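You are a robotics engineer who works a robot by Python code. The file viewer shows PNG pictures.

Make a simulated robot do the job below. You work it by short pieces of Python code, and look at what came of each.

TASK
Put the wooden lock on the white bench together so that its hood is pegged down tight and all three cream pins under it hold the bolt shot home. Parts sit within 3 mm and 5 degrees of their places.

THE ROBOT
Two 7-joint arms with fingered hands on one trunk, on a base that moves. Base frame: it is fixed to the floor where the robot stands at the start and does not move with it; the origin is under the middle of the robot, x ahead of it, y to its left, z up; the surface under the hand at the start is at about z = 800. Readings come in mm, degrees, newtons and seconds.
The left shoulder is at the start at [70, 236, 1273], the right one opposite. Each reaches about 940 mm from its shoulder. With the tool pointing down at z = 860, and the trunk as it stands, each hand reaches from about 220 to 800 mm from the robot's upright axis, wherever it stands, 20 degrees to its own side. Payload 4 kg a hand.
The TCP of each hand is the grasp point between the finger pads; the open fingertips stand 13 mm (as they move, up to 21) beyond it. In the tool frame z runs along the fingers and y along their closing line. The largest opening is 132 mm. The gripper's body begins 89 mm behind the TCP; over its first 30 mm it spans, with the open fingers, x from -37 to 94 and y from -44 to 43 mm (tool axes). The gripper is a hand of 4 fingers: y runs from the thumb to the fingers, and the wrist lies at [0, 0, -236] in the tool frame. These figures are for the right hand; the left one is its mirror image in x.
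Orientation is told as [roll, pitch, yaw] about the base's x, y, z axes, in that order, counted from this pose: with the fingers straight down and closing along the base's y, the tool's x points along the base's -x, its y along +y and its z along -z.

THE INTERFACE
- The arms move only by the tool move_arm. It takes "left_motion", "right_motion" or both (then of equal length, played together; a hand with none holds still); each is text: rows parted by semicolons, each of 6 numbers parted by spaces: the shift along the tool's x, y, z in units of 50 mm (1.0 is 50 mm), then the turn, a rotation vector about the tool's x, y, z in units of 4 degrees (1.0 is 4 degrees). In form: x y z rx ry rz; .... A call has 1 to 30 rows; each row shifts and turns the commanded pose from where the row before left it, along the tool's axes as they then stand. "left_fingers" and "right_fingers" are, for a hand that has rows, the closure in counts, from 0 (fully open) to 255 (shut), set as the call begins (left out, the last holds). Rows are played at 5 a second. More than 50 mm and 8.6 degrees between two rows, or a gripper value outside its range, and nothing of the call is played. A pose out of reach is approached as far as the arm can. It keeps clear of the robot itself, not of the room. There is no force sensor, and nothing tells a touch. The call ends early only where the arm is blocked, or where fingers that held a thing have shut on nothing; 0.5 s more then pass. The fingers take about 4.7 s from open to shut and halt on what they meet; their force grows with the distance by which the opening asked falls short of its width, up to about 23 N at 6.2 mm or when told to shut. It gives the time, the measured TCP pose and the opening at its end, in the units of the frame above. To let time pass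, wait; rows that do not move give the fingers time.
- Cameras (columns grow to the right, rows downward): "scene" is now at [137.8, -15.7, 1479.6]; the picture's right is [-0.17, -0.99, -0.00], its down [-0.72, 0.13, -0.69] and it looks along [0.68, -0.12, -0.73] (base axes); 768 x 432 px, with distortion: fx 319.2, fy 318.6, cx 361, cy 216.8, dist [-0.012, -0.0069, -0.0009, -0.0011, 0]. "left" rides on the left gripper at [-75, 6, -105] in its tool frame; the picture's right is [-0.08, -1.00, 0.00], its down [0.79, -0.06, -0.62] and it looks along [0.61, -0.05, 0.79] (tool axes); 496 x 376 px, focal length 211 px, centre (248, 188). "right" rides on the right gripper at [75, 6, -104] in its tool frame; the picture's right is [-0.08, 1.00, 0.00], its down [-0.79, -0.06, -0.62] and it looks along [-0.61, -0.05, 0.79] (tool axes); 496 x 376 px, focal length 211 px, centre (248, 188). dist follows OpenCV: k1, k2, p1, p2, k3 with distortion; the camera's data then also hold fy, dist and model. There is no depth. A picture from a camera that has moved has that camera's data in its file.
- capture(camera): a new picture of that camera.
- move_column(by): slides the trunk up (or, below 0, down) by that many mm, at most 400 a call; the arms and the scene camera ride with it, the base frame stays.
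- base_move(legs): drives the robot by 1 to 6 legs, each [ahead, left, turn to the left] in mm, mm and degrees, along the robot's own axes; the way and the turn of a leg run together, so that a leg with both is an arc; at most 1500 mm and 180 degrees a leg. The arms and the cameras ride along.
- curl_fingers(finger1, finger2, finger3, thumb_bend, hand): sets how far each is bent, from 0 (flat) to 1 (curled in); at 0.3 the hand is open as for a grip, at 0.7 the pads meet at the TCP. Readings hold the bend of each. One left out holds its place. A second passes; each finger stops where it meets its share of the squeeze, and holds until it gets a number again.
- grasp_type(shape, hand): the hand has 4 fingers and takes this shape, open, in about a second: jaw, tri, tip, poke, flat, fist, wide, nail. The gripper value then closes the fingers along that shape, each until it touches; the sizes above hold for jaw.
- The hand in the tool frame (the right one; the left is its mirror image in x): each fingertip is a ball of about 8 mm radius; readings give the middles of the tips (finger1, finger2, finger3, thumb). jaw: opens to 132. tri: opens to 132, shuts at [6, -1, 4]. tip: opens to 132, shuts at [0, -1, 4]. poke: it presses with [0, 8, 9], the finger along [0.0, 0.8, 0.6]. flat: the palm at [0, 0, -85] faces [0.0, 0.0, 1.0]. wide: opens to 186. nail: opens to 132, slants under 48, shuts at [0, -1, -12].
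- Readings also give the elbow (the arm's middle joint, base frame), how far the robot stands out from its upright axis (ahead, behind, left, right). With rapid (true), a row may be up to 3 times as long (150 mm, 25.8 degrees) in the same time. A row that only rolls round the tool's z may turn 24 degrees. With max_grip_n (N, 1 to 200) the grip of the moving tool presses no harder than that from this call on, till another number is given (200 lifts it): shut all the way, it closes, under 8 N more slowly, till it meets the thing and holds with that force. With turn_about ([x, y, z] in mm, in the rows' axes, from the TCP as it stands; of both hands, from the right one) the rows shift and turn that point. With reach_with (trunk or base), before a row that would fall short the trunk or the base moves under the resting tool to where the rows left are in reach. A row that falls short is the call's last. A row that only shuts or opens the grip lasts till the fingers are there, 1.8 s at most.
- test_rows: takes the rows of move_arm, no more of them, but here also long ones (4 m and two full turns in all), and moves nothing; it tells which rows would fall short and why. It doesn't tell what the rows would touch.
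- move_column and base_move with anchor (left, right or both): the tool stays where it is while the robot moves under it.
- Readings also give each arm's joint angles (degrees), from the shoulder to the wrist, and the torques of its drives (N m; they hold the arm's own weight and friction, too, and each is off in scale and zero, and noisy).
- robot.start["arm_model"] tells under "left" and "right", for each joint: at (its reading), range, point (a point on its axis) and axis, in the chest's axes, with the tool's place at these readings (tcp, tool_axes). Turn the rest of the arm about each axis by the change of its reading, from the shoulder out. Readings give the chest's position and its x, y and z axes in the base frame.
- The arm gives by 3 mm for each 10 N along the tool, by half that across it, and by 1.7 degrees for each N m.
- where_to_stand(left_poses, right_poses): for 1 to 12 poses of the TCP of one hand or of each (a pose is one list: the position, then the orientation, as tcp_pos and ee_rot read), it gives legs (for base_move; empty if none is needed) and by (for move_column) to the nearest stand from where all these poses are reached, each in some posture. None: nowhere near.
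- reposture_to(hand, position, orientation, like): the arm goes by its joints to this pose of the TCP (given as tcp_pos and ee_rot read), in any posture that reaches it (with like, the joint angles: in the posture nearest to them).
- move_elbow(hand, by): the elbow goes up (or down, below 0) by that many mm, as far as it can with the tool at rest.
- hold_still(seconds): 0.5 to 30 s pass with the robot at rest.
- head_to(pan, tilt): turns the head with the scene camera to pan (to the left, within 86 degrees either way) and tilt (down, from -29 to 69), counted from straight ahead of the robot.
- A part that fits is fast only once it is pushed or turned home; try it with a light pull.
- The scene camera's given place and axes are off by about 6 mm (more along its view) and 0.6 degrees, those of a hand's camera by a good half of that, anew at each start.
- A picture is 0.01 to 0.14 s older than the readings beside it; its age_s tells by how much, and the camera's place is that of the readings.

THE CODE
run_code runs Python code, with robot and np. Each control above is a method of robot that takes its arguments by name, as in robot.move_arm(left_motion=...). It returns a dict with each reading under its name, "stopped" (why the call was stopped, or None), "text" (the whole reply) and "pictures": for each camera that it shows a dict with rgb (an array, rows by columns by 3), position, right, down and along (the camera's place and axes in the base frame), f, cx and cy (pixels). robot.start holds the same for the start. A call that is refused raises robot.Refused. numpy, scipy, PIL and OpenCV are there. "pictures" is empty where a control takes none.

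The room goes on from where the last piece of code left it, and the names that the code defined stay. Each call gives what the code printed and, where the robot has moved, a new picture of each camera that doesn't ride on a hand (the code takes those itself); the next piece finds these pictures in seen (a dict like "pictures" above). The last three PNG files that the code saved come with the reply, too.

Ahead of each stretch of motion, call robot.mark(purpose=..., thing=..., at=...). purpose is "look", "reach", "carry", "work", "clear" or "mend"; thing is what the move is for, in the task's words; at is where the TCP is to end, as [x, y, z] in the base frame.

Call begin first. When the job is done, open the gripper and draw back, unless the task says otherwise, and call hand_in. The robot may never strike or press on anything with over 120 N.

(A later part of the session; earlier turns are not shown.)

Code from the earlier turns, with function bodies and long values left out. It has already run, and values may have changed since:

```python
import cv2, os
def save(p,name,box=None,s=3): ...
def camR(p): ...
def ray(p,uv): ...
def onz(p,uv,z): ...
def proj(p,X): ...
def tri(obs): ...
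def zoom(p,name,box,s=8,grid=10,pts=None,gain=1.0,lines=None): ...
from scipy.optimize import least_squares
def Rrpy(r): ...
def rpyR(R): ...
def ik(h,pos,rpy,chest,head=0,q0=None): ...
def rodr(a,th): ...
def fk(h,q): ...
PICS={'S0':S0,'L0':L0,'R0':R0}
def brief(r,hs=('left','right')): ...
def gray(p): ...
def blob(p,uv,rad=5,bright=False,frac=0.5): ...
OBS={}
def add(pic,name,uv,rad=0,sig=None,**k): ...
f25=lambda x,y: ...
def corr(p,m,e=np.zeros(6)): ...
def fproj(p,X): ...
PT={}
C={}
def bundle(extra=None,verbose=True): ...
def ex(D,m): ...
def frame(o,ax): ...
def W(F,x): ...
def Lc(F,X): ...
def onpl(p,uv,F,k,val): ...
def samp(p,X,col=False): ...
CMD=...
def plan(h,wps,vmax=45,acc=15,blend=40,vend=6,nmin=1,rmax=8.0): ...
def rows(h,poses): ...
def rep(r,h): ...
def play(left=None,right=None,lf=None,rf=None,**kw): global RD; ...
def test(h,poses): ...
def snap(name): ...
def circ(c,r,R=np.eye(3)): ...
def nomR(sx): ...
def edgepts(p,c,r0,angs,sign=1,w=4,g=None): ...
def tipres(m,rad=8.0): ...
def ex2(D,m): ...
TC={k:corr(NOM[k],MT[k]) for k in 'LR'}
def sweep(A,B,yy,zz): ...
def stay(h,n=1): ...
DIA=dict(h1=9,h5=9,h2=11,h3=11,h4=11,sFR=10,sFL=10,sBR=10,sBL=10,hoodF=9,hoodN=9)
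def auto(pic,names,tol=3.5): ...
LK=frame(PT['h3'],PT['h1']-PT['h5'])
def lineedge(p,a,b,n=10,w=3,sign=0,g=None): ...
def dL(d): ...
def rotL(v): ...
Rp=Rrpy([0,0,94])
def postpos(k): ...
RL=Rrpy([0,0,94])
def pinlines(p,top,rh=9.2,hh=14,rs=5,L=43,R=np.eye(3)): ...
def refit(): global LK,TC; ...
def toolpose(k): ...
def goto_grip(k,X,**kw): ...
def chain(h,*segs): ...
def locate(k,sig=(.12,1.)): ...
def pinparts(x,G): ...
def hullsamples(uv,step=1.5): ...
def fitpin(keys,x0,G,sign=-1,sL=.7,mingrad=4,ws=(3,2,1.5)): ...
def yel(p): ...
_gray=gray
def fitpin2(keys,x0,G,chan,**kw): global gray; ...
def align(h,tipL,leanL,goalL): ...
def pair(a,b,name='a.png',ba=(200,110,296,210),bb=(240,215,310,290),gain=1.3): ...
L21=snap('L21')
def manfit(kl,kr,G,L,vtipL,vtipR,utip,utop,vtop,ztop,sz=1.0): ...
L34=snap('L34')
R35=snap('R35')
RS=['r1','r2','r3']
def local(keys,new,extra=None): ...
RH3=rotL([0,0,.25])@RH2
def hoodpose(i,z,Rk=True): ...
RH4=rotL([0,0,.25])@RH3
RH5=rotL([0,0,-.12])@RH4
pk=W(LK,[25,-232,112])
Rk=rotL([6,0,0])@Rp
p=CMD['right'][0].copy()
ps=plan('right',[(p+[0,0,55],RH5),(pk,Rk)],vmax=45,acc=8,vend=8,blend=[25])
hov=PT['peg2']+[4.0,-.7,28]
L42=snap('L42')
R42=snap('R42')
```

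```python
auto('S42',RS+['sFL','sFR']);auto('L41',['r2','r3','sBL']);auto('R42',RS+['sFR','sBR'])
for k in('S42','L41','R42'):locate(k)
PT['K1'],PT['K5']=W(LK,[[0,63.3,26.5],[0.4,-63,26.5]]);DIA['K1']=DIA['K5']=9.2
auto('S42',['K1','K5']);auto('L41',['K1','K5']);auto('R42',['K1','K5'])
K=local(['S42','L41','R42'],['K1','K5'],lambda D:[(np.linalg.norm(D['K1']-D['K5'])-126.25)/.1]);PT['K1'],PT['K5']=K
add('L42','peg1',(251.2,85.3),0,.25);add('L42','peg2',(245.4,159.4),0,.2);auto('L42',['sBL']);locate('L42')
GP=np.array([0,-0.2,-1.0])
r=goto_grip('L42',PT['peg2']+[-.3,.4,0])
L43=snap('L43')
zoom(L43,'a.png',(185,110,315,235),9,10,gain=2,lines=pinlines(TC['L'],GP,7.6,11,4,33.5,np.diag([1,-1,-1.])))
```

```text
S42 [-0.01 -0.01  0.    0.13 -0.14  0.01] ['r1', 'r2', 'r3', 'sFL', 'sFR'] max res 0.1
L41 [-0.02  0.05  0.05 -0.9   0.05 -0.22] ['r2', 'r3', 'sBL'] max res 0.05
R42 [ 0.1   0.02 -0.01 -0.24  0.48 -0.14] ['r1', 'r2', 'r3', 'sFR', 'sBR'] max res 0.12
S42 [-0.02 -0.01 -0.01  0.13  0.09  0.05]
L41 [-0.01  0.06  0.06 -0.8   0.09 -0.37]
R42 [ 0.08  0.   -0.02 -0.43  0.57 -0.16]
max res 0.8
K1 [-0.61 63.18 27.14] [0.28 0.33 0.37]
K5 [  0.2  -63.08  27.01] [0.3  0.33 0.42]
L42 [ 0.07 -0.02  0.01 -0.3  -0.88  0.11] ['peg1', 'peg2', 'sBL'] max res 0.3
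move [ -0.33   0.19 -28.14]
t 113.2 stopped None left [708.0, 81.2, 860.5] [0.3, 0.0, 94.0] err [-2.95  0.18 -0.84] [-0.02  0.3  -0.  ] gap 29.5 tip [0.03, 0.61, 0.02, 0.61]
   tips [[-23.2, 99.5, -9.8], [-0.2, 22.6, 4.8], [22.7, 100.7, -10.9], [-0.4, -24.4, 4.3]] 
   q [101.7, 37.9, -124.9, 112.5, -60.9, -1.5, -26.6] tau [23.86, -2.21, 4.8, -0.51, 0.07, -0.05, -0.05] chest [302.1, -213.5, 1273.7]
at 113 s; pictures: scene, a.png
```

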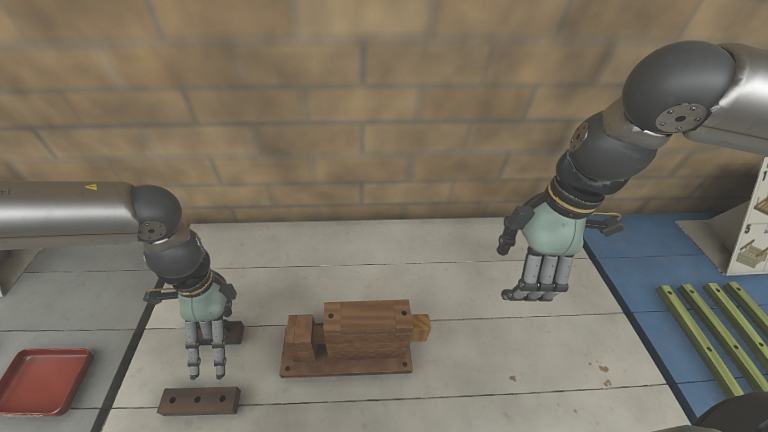

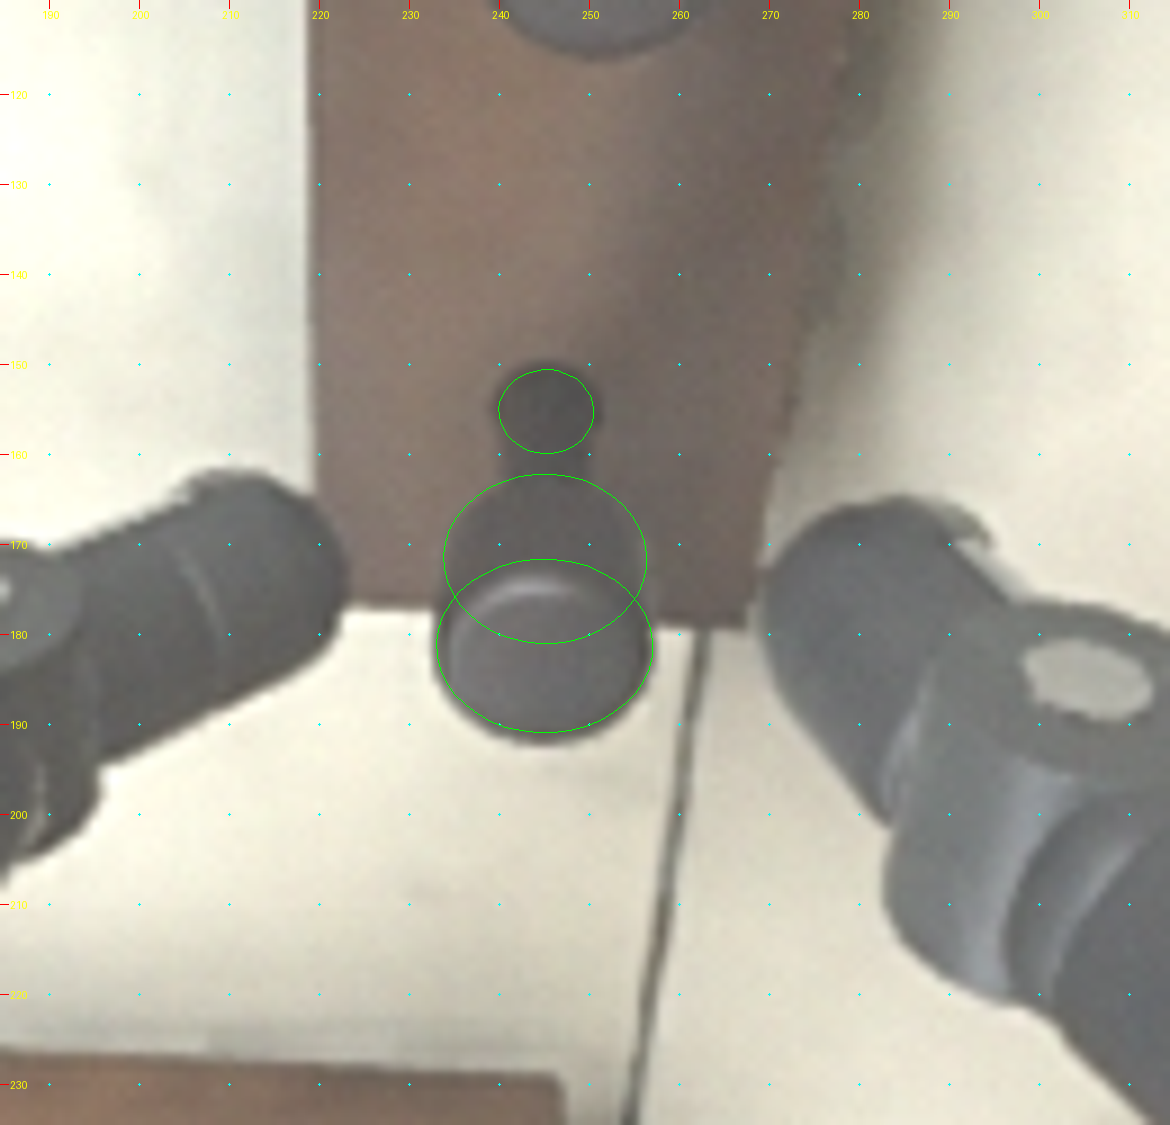

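```python
r=play(left=[(CMD['left'][0]+RL@np.array([.3,0,0]),RL)],lf=255,max_grip_n=10)
L44=snap('L44')
assert 9<r['left_finger_gap']<15
p=CMD['left'][0].copy();tg=W(LK,[3.0,-63.7,92])
robot.mark(purpose='carry',thing='peg',at=W(LK,[0,-63,45]).round(1).tolist())
ps=plan('left',[(p+[0,0,70],RL),([700,0,1030],RL),([692,-190,1045],RL),(tg,RL)],vmax=42,acc=5,vend=5,blend=[35,40,40]);test('left',ps)
r=play(left=ps)
L45=snap('L45');R45=snap('R45')
auto('R45',RS+['sFR','sBR','K5']);locate('R45')
pair('L45','R45',ba=(200,100,296,210),bb=(245,210,305,280),gain=1.7)
zoom(L45,'b.png',(100,0,400,330),3,20,gain=1.5)
print(fproj(C['L45'],np.array([PT['K5'],PT['K1']])))
```

```text
t 114.9 stopped None left [708.3, 80.3, 860.9] [0.3, 0.1, 94.0] err [-2.67 -0.42 -0.44] [-0.12  0.29 -0.  ] gap 12.3 tip [0.13, 0.67, 0.13, 0.67]
   tips [[-23.4, 91.1, -2.3], [0.3, 14.4, 4.7], [23.0, 92.0, -3.0], [-0.4, -13.7, 2.7]] 
   q [101.6, 37.8, -124.9, 112.5, -60.8, -1.6, -26.6] tau [24.59, -2.14, 4.98, -0.42, -0.01, 0.02, -0.03] chest [302.0, -213.8, 1273.5]
every row is in reach
left fingertips at the last pose, as now bent (base frame): [[600.0, -253.0, 1028.0], [679.0, -270.0, 1021.0], [604.0, -299.0, 1029.0], [707.0, -268.0, 1023.0]]
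t 119.9 stopped None left [691.7, -269.6, 1025.5] [0.3, 0.1, 94.0] err [-3.48 -0.29 -1.29] [-0.12  0.29 -0.  ] gap 12.3 tip [0.26, 0.67, 0.26, 0.67]
   tips [[-22.9, 78.2, 3.5], [0.3, 14.4, 4.7], [22.3, 78.9, 3.7], [-0.4, -13.7, 2.7]] 
   q [116.9, -9.8, -102.2, 100.1, -68.2, 23.1, 13.5] tau [22.27, 2.08, 5.22, -3.45, 0.01, 0.14, -0.07] chest [302.4, -216.5, 1271.3]
skip R45 r1 [295.04 264.56] [293.21 265.24] 6.4 2.4
skip R45 r2 [296.21 257.91] [295.05 259.14] 3.7 2.5
R45 [ 0.08  0.03 -0.04 -0.42  0.49 -0.11] ['r3', 'sFR', 'sBR', 'K5'] max res 0.05
[[245.84 137.62]
 [261.19 -93.46]]
at 120 s; pictures: scene, a.png, b.png
```

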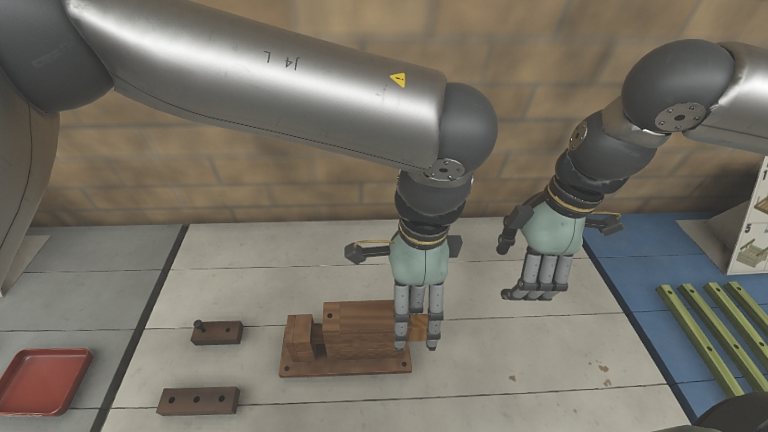

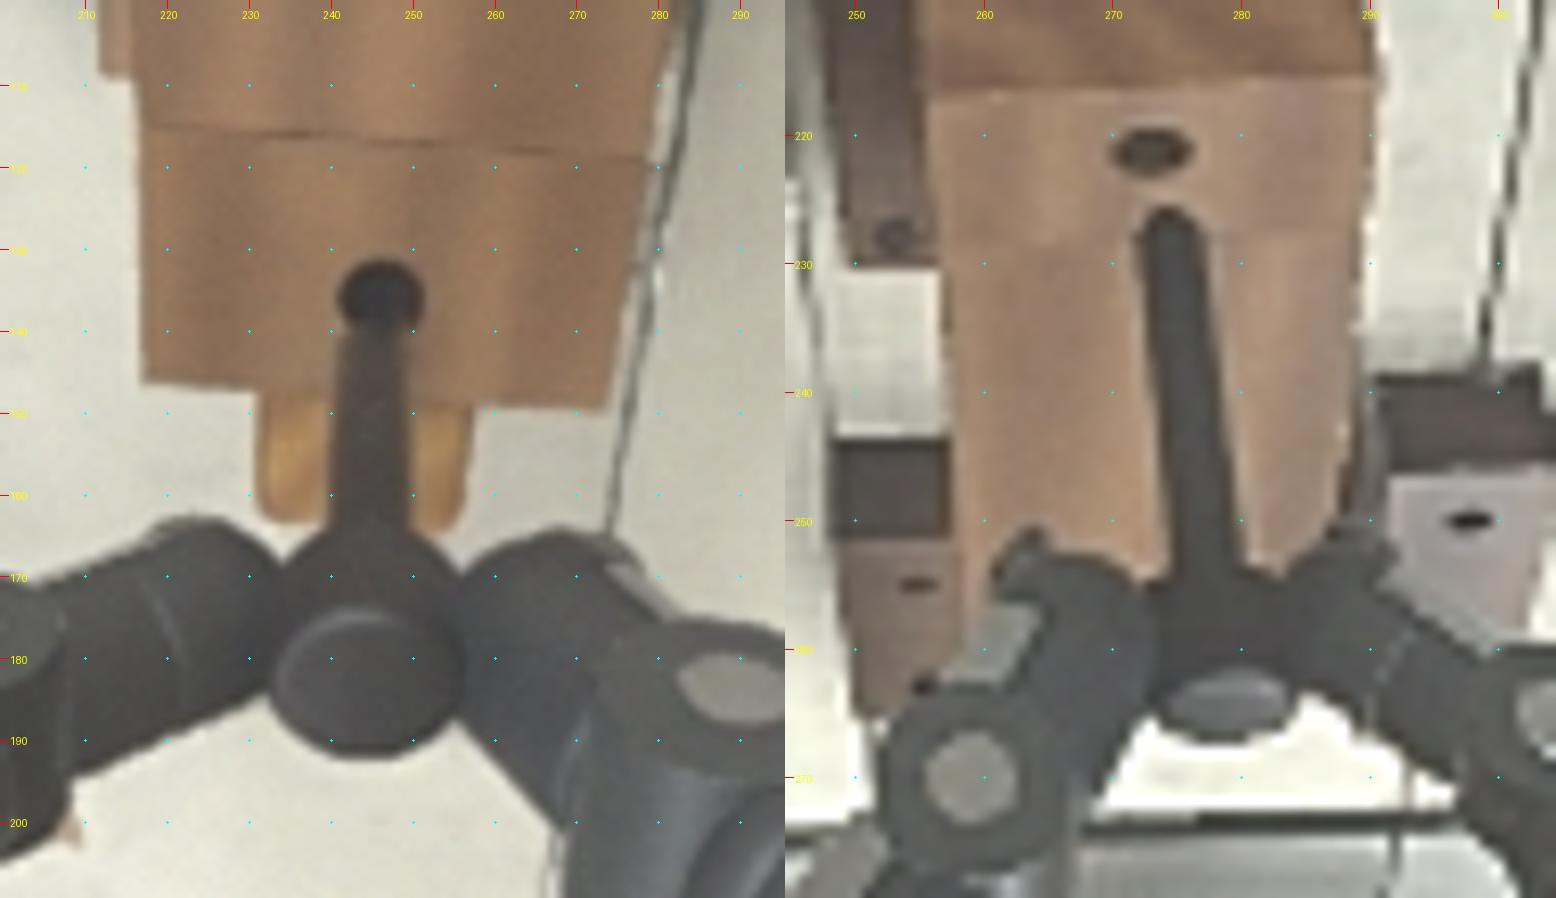

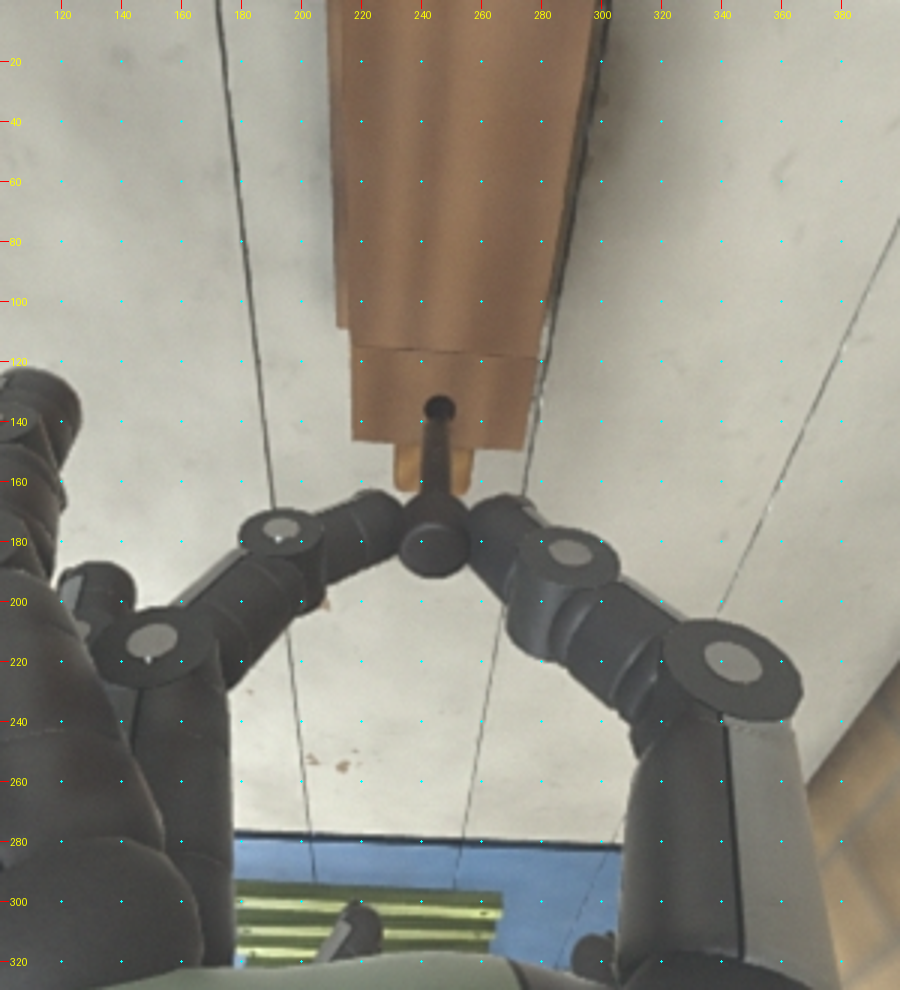

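```python
OBS.pop(('R45','r3'),None);locate('R45')
def enh(k,box,lo,hi,name,s=36):
    g=_gray(PICS[k]);zoom(np.clip((np.dstack([g]*3)-lo)*255/(hi-lo),0,255),name,box,s,2)
print(_gray(L45)[129:146,239:254].round().astype(int))
enh('L45',(234,126,258,152),5,60,'a.png')
enh('R45',(262,214,288,240),20,120,'b.png')
```

```text
R45 [ 0.05  0.02 -0.03 -0.41  0.63  0.02] ['sFR', 'sBR', 'K5'] max res 0.06
[[76 77 77 77 76 76 75 73 72 71 69 68 70 70 69]
 [75 77 77 75 76 76 74 74 72 73 72 69 69 69 69]
 [77 76 77 78 75 71 64 60 63 65 69 71 69 69 69]
 [76 76 78 74 61 45 40 37 40 41 52 63 68 69 69]
 [75 77 74 58 40 33 32 34 34 34 38 50 64 71 71]
 [75 75 68 42 34 34 36 36 35 37 36 38 54 68 70]
 [77 75 55 37 34 35 36 35 37 38 38 37 45 68 71]
 [76 75 49 34 34 35 34 35 36 37 37 36 44 68 72]
 [77 75 55 35 33 34 35 35 37 38 37 35 46 68 71]
 [74 76 66 41 33 35 36 35 37 40 38 37 50 67 69]
 [75 78 78 54 41 40 39 38 37 40 45 43 59 68 68]
 [75 77 77 62 49 46 41 40 40 45 51 56 64 68 70]
 [75 75 66 54 49 45 43 41 43 48 56 63 67 68 68]
 [77 74 61 51 47 45 44 44 44 48 55 61 66 67 69]
 [77 73 60 49 48 45 45 45 44 48 52 59 64 67 70]
 [75 73 60 51 47 46 45 45 45 49 54 61 65 67 70]
 [76 72 57 51 47 45 46 46 46 46 54 64 66 68 71]]
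at 120 s; pictures: a.png, b.png
```

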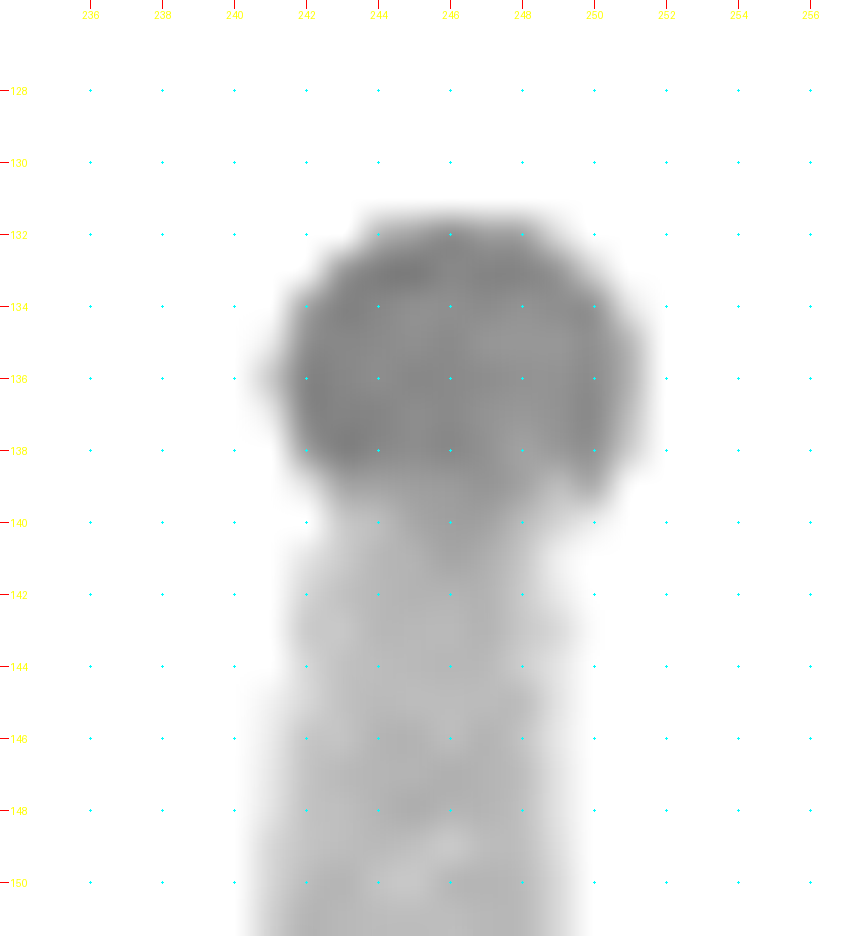

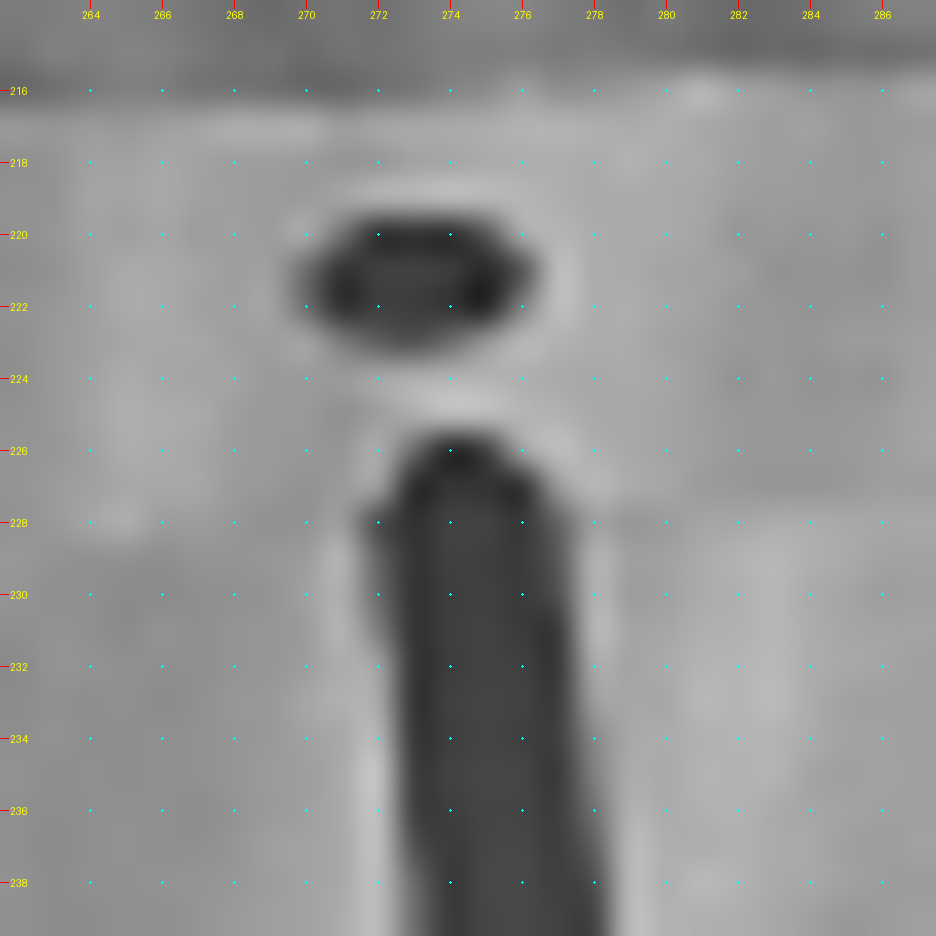

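```python
add('L45','K5',(246.1,136.1),0,.2)
for n,x,uv in [('cFR',[-25.4,-75.1,27],(216.8,146.3)),('cBR',[25.8,-74.9,27],(273.6,149.7))]: PT[n]=W(LK,x);add('L45',n,uv,0,.6)
locate('L45')
GPEG=dict(rh=7.7,hh=11,rs=3.9,cl=3,cr=1.5)
def pegfit(kl,kr,vtipL,utipL,utopL,vtopL,vtipR,utipR,utopR,vtopR,L0=57.3,sL=2,sv=.6,G=GPEG):
    t,R=toolpose(kl)
    def f(y):
        hd,sh,tip,z=pinparts(y,G);o=[]
        for k,vt,ut,uo,vo,s_ in((kl,vtipL,utipL,utopL,vtopL,sv),(kr,vtipR,utipR,utopR,vtopR,.3)):
            o+=[(fproj(C[k],sh)[:,1].min()-vt)/s_,(fproj(C[k],tip+z*3)[0,0]-ut)/.25,(fproj(C[k],y[:3])[0,0]-uo)/.35,(fproj(C[k],hd)[:,1].max()-vo)/.3]
        return np.r_[o,(y[5]-L0)/sL]
    s=least_squares(f,np.r_[t+R@[0,0,-1.5],0,0,L0]);hd,sh,tip,z=pinparts(s.x,G);lean=np.degrees((z@LK[1])[:2])
    print('tcp',Lc(LK,t),'top',Lc(LK,s.x[:3]),'in tool',(s.x[:3]-t)@R,'tip',Lc(LK,tip),'lean',lean,'L',s.x[5],'res',s.fun);return Lc(LK,tip),lean,(tip-t)@R
tipL,lean,tipT=pegfit('L45','R45',138.3,245.3,244.4,192.3,225.4,274.4,279.2,267.4)
```

```text
L45 [ 0.05  0.01 -0.   -0.22  1.08  0.42] ['K5', 'cFR', 'cBR'] max res 0.53
tcp [ -0.45 -63.88  92.  ] top [ -0.77 -63.96  95.31] in tool [ 0.08  0.33 -3.31] tip [ -0.49 -63.33  36.46] lean [-0.27 -0.61] L 58.852621198785904 res [ 0.13 -0.37 -0.75 -0.03  0.22 -0.62 -1.51  0.02  0.78]
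at 120 s; pictures: none, as the robot has not moved
```

```python
LASTL='L45'
pa,Ra=align('left',tipL,lean*.6,[0.15,-63.2,31.5])
r=play(left=[(pa+[0,0,-z_],Ra) for z_ in(0,1.5,3.5,6,9,13,18,23)])
L46=snap('L46');R46=snap('R46')
pair('L46','R46',ba=(200,100,296,210),bb=(245,210,305,280),gain=1.7)
```

```text
t 121.9 stopped None left [694.6, -269.9, 998.5] [0.3, 0.1, 94.0] err [-1.34 -1.13 -0.33] [ 0.26  0.16 -0.  ] gap 12.3 tip [0.26, 0.67, 0.26, 0.67]
   tips [[-22.9, 78.2, 3.5], [0.3, 14.4, 4.7], [22.3, 78.9, 3.7], [-0.4, -13.7, 2.7]] 
   q [114.1, -10.6, -104.5, 99.8, -66.9, 20.1, 13.6] tau [21.43, 1.72, 4.81, -2.92, 0.01, 0.11, -0.05] chest [302.4, -216.5, 1271.4]
at 122 s; pictures: scene, a.png
```

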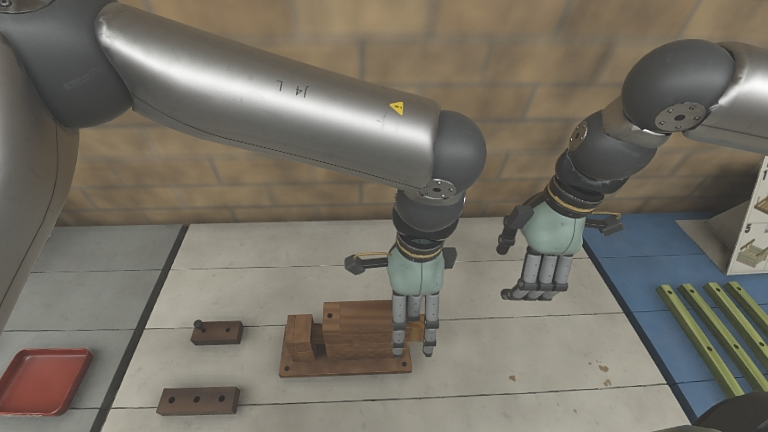

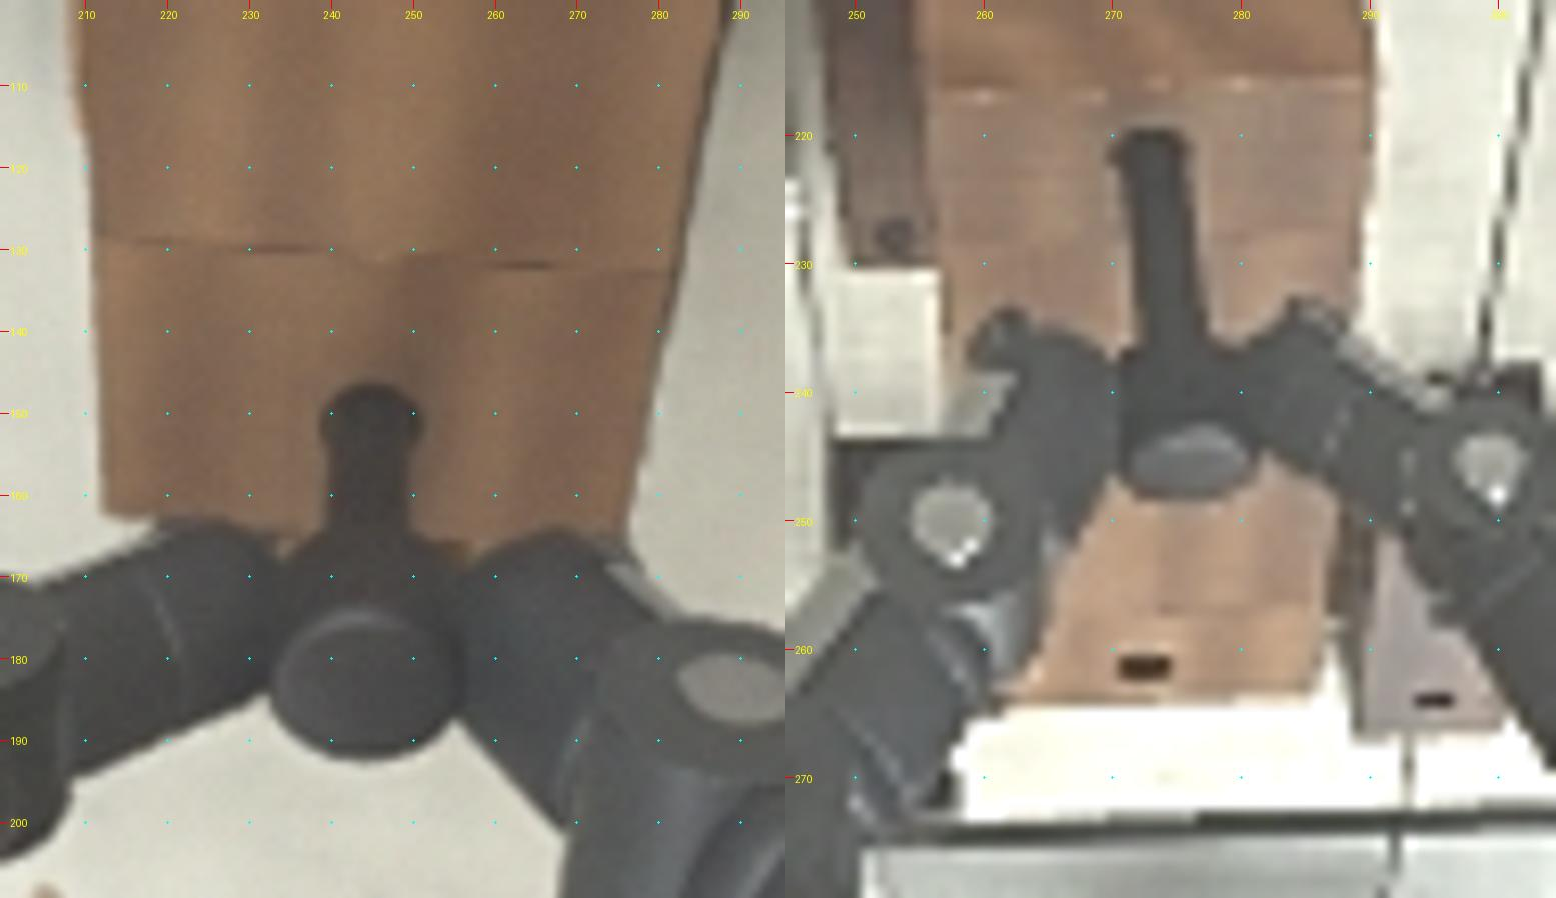

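```python
p=CMD['left'][0].copy()
r=play(left=[(p+[0,0,-z_],Ra) for z_ in(3,6,8.5,11,13,15)])
L47=snap('L47');R47=snap('R47')
pair('L47','R47',ba=(200,110,296,210),bb=(245,205,305,265),gain=1.7)
```

```text
t 123.6 stopped None left [693.1, -267.8, 982.6] [0.4, 0.1, 93.9] err [-2.84  0.97 -1.23] [ 0.25  0.26 -0.1 ] gap 10.1 tip [0.26, 0.69, 0.26, 0.67]
   tips [[-22.9, 78.2, 3.5], [-0.4, 10.2, 4.1], [22.3, 78.9, 3.7], [-0.9, -11.9, 3.0]] 
   q [113.0, -11.3, -106.5, 99.8, -65.2, 18.8, 13.9] tau [24.19, 2.53, 5.7, -3.02, -0.19, -0.4, -0.01] chest [304.5, -216.7, 1271.5]
at 124 s; pictures: scene, a.png
```

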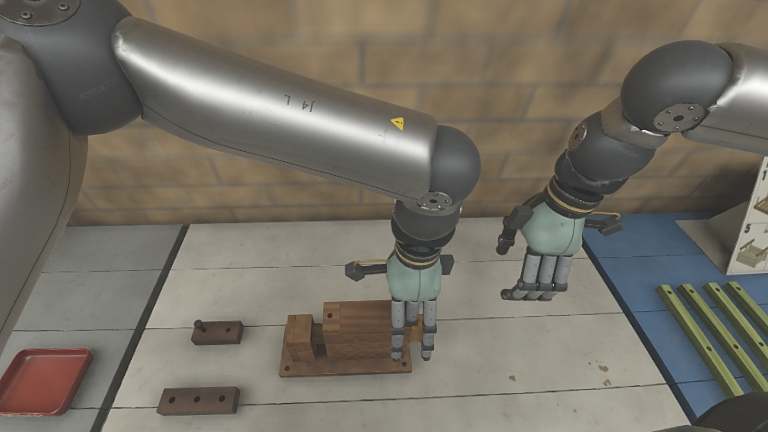

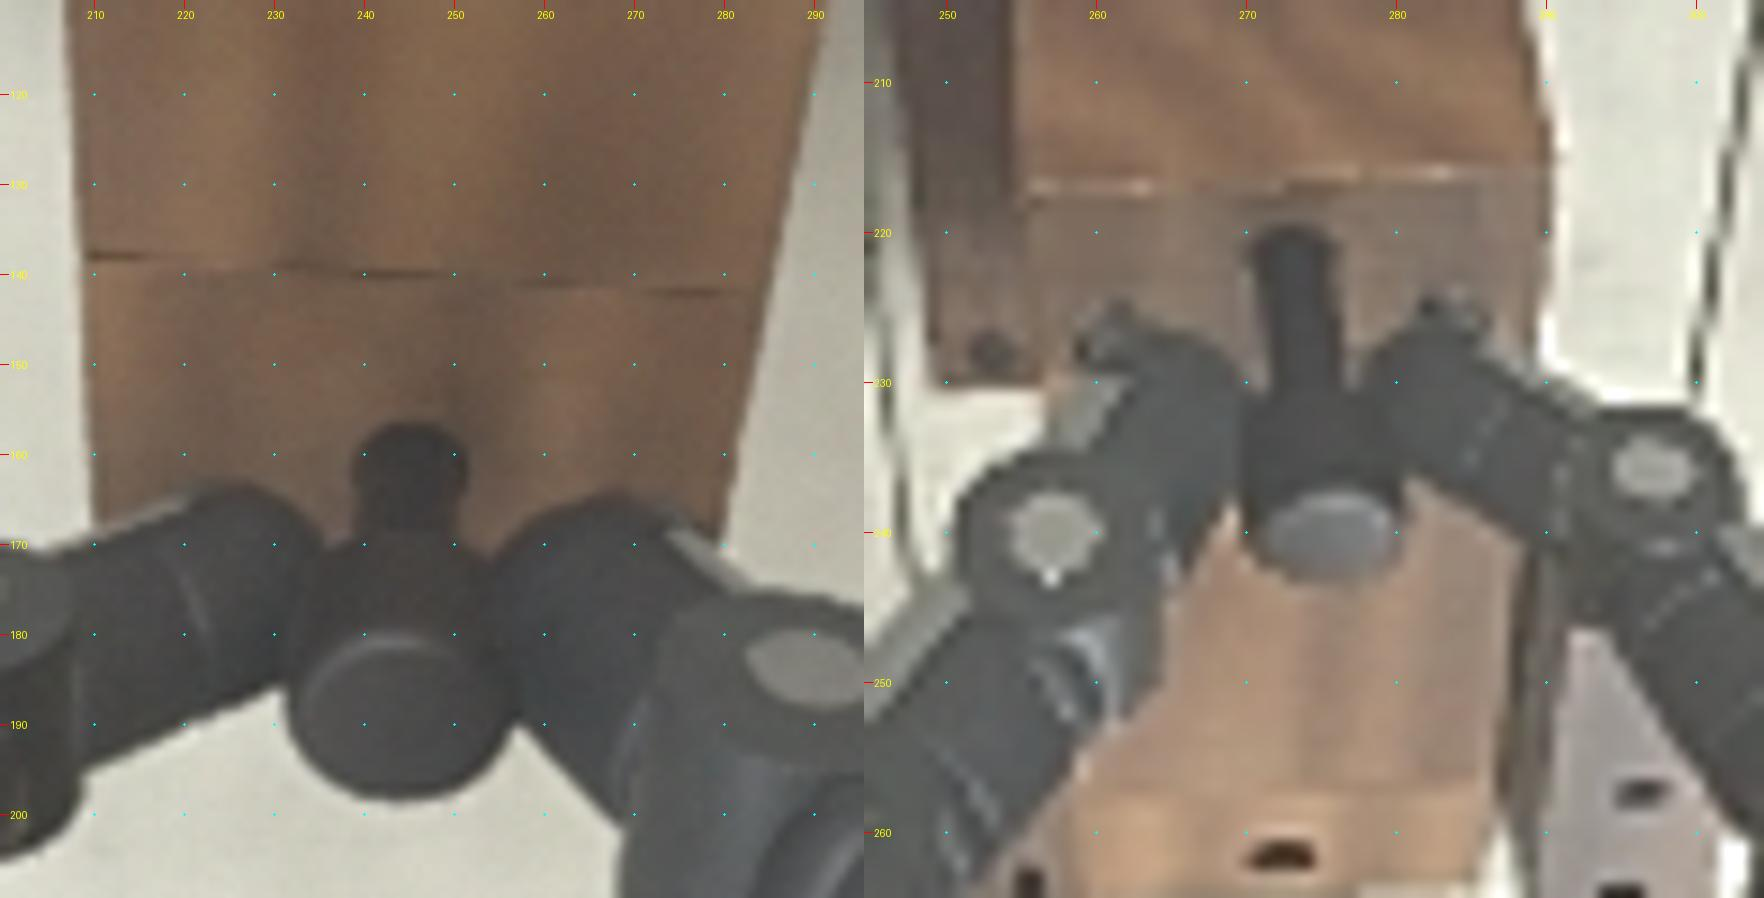

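```python
S47=snap('S47');auto('S47',RS+['sFL','sFR']);locate('S47')
print('K1 in scene',blob(S47,fproj(C['S47'],PT['K1'])[0],4)[0],fproj(C['S47'],PT['K1']))
for k in('R46','R47'):
    auto(k,['sFR','sBR']);locate(k);print(blob(PICS[k],fproj(C[k],PT['K1'])[0],3)[0],fproj(C[k],np.array([PT['K1'],PT['K5']])))
def vedge(k,u,v,w=2.5,sign=0): return lineedge(PICS[k],(u-.5,v),(u+.5,v),2,w,sign)[:,1].mean()
def uedge(k,u,v,w=2.5,sign=0): return lineedge(PICS[k],(u,v+.5),(u,v-.5),2,w,sign)[:,0].mean()
def topz(k,v,xy):
    return least_squares(lambda z:fproj(C[k],pinparts(np.r_[W(LK,[xy[0],xy[1],z[0]]),0,0,58],GPEG)[0])[:,1].max()-v,[60.]).x[0]
for k,u,v in(('R45',279,267.4),('R46',275.5,248.3),('R47',275,243.3)):
    v=vedge(k,u,v,2,1);print(k,v,topz(k,v,[0,-63.5]))
for k,u,v in(('L45',244.4,192.3),('L46',244.4,192.3),('L47',244.2,198.5)):print(k,vedge(k,u,v,2,1))
for k,v in(('L46',151.5),('L47',161.5)):
    a,b=uedge(k,238.5,v,2,-1),uedge(k,251.5,v,2,1);c,d=uedge(k,239.5,v+6.5,2,-1),uedge(k,250,v+6.5,2,1);print(k,'hole',a,b,vedge(k,245,v-5,2,-1),'shank',c,d)
print('lock hole dia',blob(L34,(249.3,125.2),11)[1]/(2*np.sqrt(abs(cv2.contourArea(fproj(C['L34'],circ(PT['h1'],5)).astype(np.float32)))/np.pi))*10)
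print('hood hole dia',blob(R35,(240,50),16)[1]/(2*np.sqrt(abs(cv2.contourArea(fproj(C['R35'],circ(PT['hoodN'],5)).astype(np.float32)))/np.pi))*10)
print('pin hole dia',blob(L21,(248.6,121),13)[1]/(2*np.sqrt(abs(cv2.contourArea(fproj(C['L21'],circ(PT['h3'],5)).astype(np.float32)))/np.pi))*10)
```

```text
S47 [ 0.01  0.01  0.    0.06 -0.12 -0.31] ['r1', 'r2', 'r3', 'sFL', 'sFR'] max res 0.06
K1 in scene [329.42 315.11] [[329.52 315.31]]
R46 [ 0.05  0.04 -0.01 -0.32  0.52  0.04] ['sFR', 'sBR'] max res 0.08
[272.51 261.46] [[272.57 261.62]
 [272.9  221.36]]
R47 [ 0.05 -0.06 -0.04  0.59  0.47  0.04] ['sFR', 'sBR'] max res 0.13
[272.44 261.64] [[272.53 261.74]
 [272.9  221.55]]
R45 267.5 95.25606291229147
R46 248.5 68.28697188532706
R47 243.5 60.19421461692455
L45 192.4
L46 192.5
L47 198.6
L46 hole 238.5 251.2 146.4 shank 239.5 249.4
L47 hole 238.55 251.55 156.5 shank 238.55 250.45
lock hole dia 8.587501382701594
hood hole dia 9.348429241887127
pin hole dia 10.788530322123153
at 124 s; pictures: none, as the robot has not moved
```

```python
topT=np.array([0.08,0.33,-3.31]);ax=(tipT-topT)/np.linalg.norm(tipT-topT);print('axis at hood top in L46',fproj(TC['L'],topT+ax*41.3),'ring top',fproj(TC['L'],circ(topT+ax*41.3,4.67))[:,1].min())
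robot.mark(purpose='work',thing='peg',at=W(LK,[0,-63,50]).round(1).tolist())
r=play(left=stay('left'),lf=206)
L48=snap('L48');R48=snap('R48');auto('R48',['sFR','sBR']);locate('R48')
pair('L48','R48',ba=(200,110,296,210),bb=(245,205,305,265),gain=1.7)
```

```text
axis at hood top in L46 [[244.98 151.34]] ring top 145.89703130795738
t 125.1 stopped None left [693.7, -269.5, 983.1] [0.2, 0.1, 93.9] err [-2.24 -0.73 -0.73] [ 0.26  0.06 -0.1 ] gap 25.8 tip [0.04, 0.62, 0.04, 0.62]
   tips [[-22.6, 99.9, -10.2], [0.1, 21.1, 5.0], [23.0, 99.6, -10.0], [-0.5, -22.8, 4.6]] 
   q [113.2, -11.2, -106.4, 99.9, -65.2, 18.8, 13.9] tau [21.68, 1.81, 5.15, -2.5, 0.02, 0.08, -0.05] chest [302.6, -215.3, 1271.8]
R48 [ 0.04  0.02 -0.01 -0.22  0.38  0.08] ['sFR', 'sBR'] max res 0.05
at 125 s; pictures: scene, a.png
```

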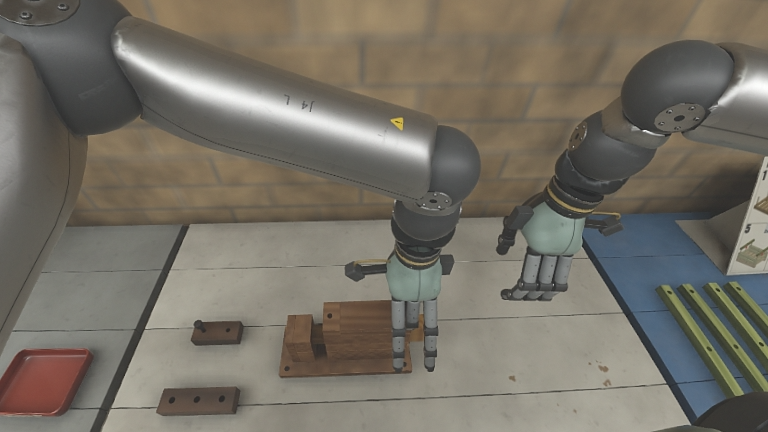

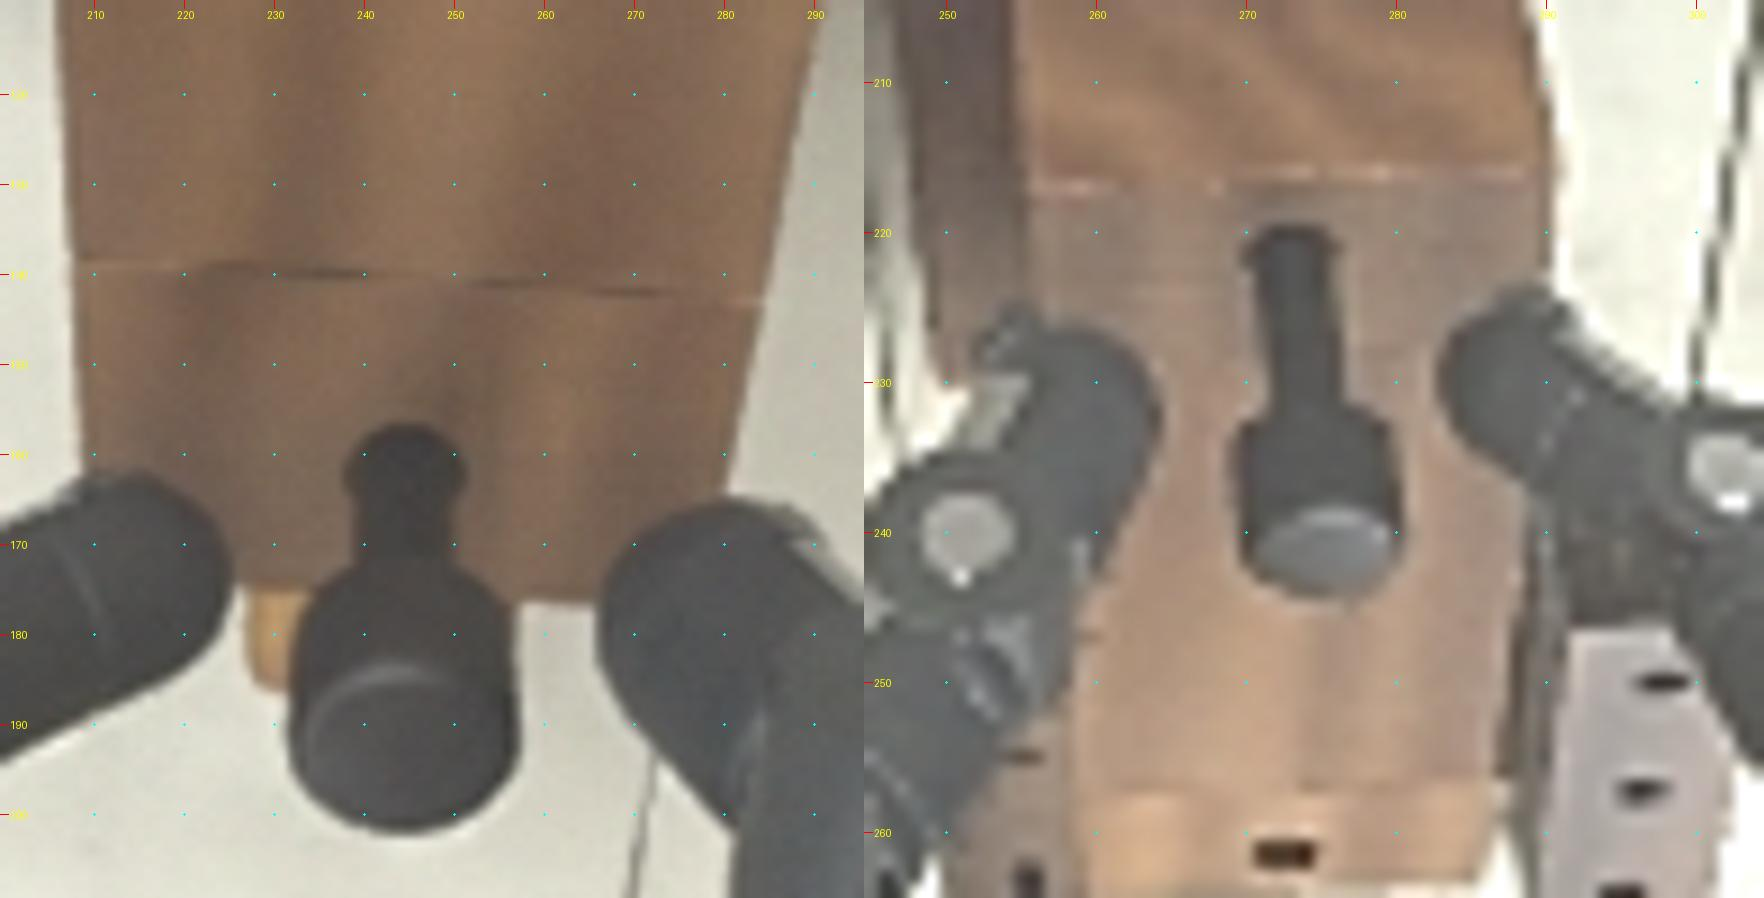

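```python
print('top',topz('R48',vedge('R48',275.3,244.6,2,1),[0,-64]))
p48=CMD['left'][0].copy();print(Lc(LK,p48))
r=play(left=plan('left',[(p48+[0,0,30],RL)],vmax=14,acc=6,vend=5))
r=play(left=stay('left'),lf=255,max_grip_n=200)
L49=snap('L49');R49=snap('R49');tau0=np.array(r['left_joint torques']);p49=CMD['left'][0].copy()
def jac(h,q):
    x0,R0_,_=fk(h,q);J=[]
    for i in range(7):
        qq=np.array(q,float);qq[i]+=.01;J.append((fk(h,qq)[0]-x0)/np.radians(.01)/1000)
    return np.array(J)
def force(r,tau0,h='left'):
    J=jac(h,r[h+'_joint angles']);w=1/np.array([.6,.5,.3,.4,.08,.08,.05]);return np.linalg.lstsq(J*w[:,None],(np.array(r[h+'_joint torques'])-tau0)*w,rcond=None)[0]
print('dz/dq',jac('left',r['left_joint angles'])[:,2])
pair('L49','R49',ba=(200,110,296,210),bb=(245,210,305,270),gain=1.7)
```

```text
top 62.58857701081994
[  3.8  -63.21  49.04]
t 126.2 stopped None left [693.2, -268.7, 1014.1] [0.1, 0.1, 93.9] err [-2.74  0.07  0.27] [-0.11  0.09 -0.1 ] gap 25.2 tip [0.02, 0.62, 0.02, 0.63]
   tips [[-22.8, 101.0, -10.1], [0.1, 21.1, 5.0], [22.9, 102.4, -12.1], [-0.5, -22.8, 4.6]] 
   q [115.9, -10.2, -103.6, 100.2, -67.1, 21.8, 13.7] tau [21.7, 2.09, 5.05, -3.22, -0.09, 0.12, -0.08] chest [302.5, -215.2, 1271.8]
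t 127.9 stopped None left [693.1, -268.7, 1013.8] [0.2, 0.1, 93.9] err [-2.84  0.07 -0.03] [-0.11  0.19 -0.1 ] gap 0.0 tip [0.1, 0.71, 0.07, 0.7]
   tips [[-22.9, 94.1, -4.9], [1.0, 5.6, 5.6], [22.7, 96.7, -6.9], [0.2, -7.2, 2.8]] 
   q [115.9, -10.2, -103.6, 100.1, -67.1, 21.8, 13.7] tau [21.97, 2.29, 5.11, -2.89, 0.02, 0.06, -0.03] chest [302.6, -215.3, 1271.8]
dz/dq [ 0.3   0.16  0.27 -0.13  0.   -0.    0.  ]
at 128 s; pictures: scene, a.png
```

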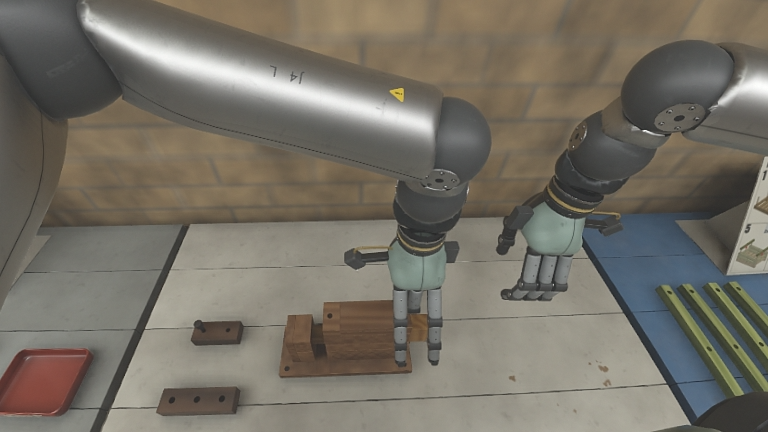

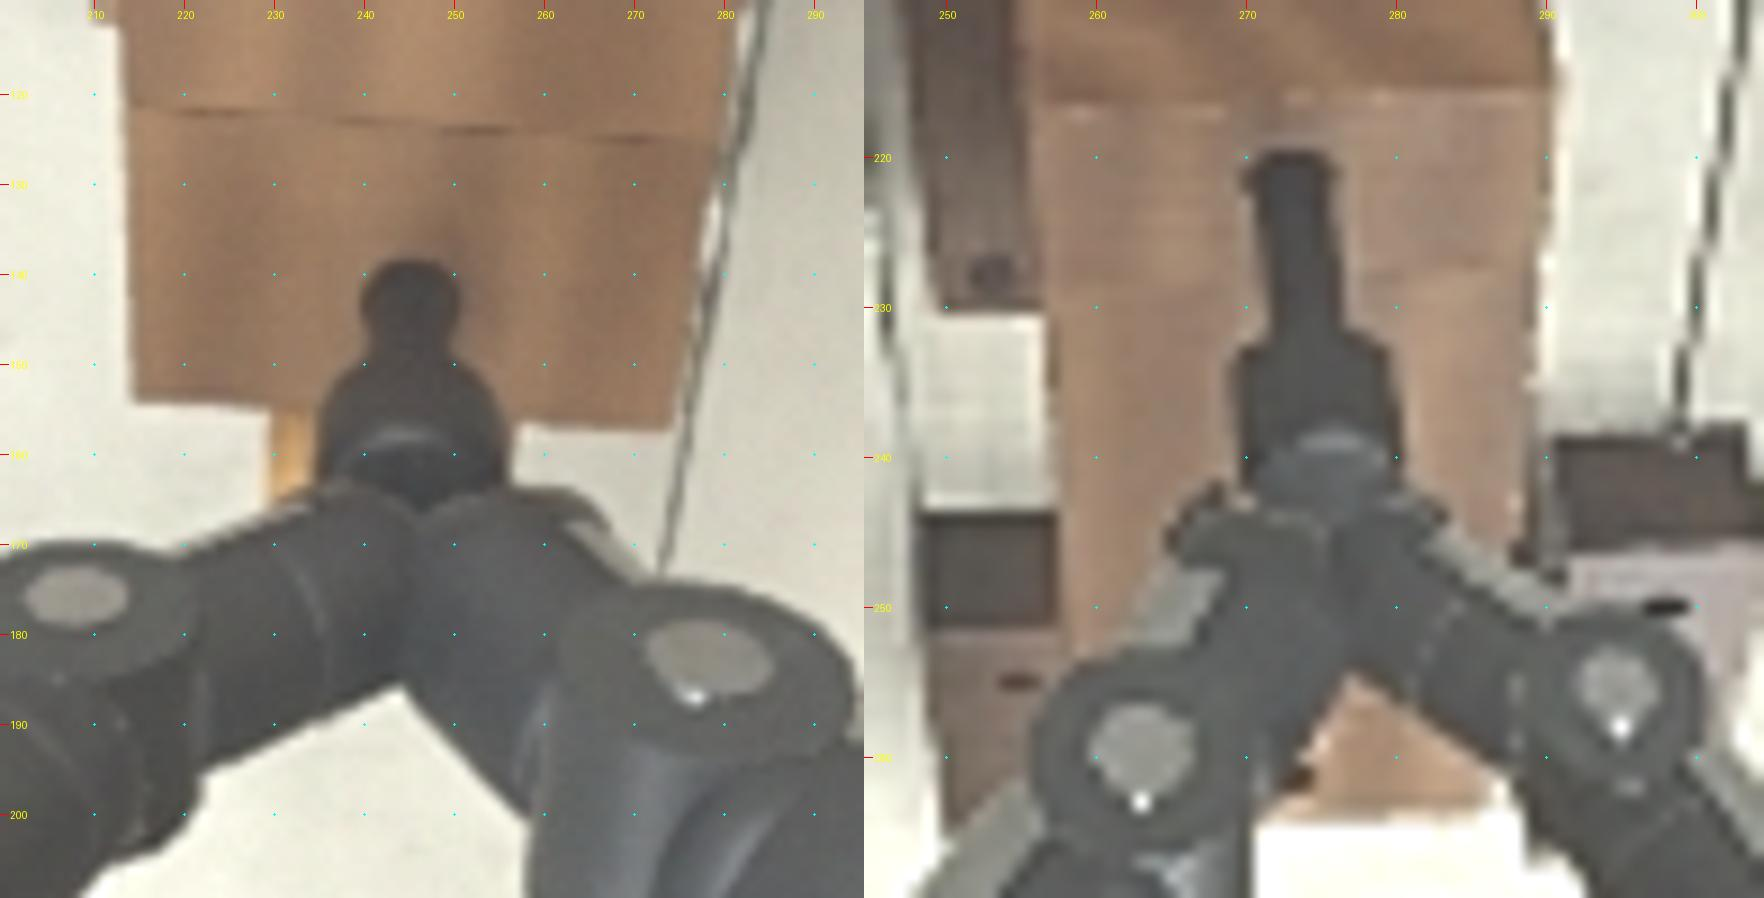

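```python
def press(zs,i,base=None,ub=(245,205,305,265)):
    r=play(left=[((p49 if base is None else base)+[0,0,-z_],RL) for z_ in zs]);print('force by hand',force(r,tau0))
    snap('L%d'%i);snap('R%d'%i);pair('L%d'%i,'R%d'%i,ba=(200,110,296,210),bb=ub,gain=1.7);return r
r=press((2.5,5,7.5,10,12,14),50)
```

```text
t 129.6 stopped None left [693.2, -269.9, 1003.1] [0.2, 0.1, 94.0] err [-2.74 -1.13  3.27] [-0.11  0.19 -0.  ] gap 2.0 tip [0.13, 0.72, 0.14, 0.7]
   tips [[-23.4, 91.0, -3.5], [-0.2, 4.3, 3.7], [23.1, 90.1, -2.9], [0.2, -7.6, 2.0]] 
   q [114.8, -10.6, -104.4, 99.8, -66.7, 20.8, 13.6] tau [17.95, 1.06, 3.3, -1.97, 0.29, -0.29, -0.01] chest [302.1, -215.7, 1271.3]
force by hand [ 0.83 -1.49 -9.46]
at 130 s; pictures: scene, a.png
```

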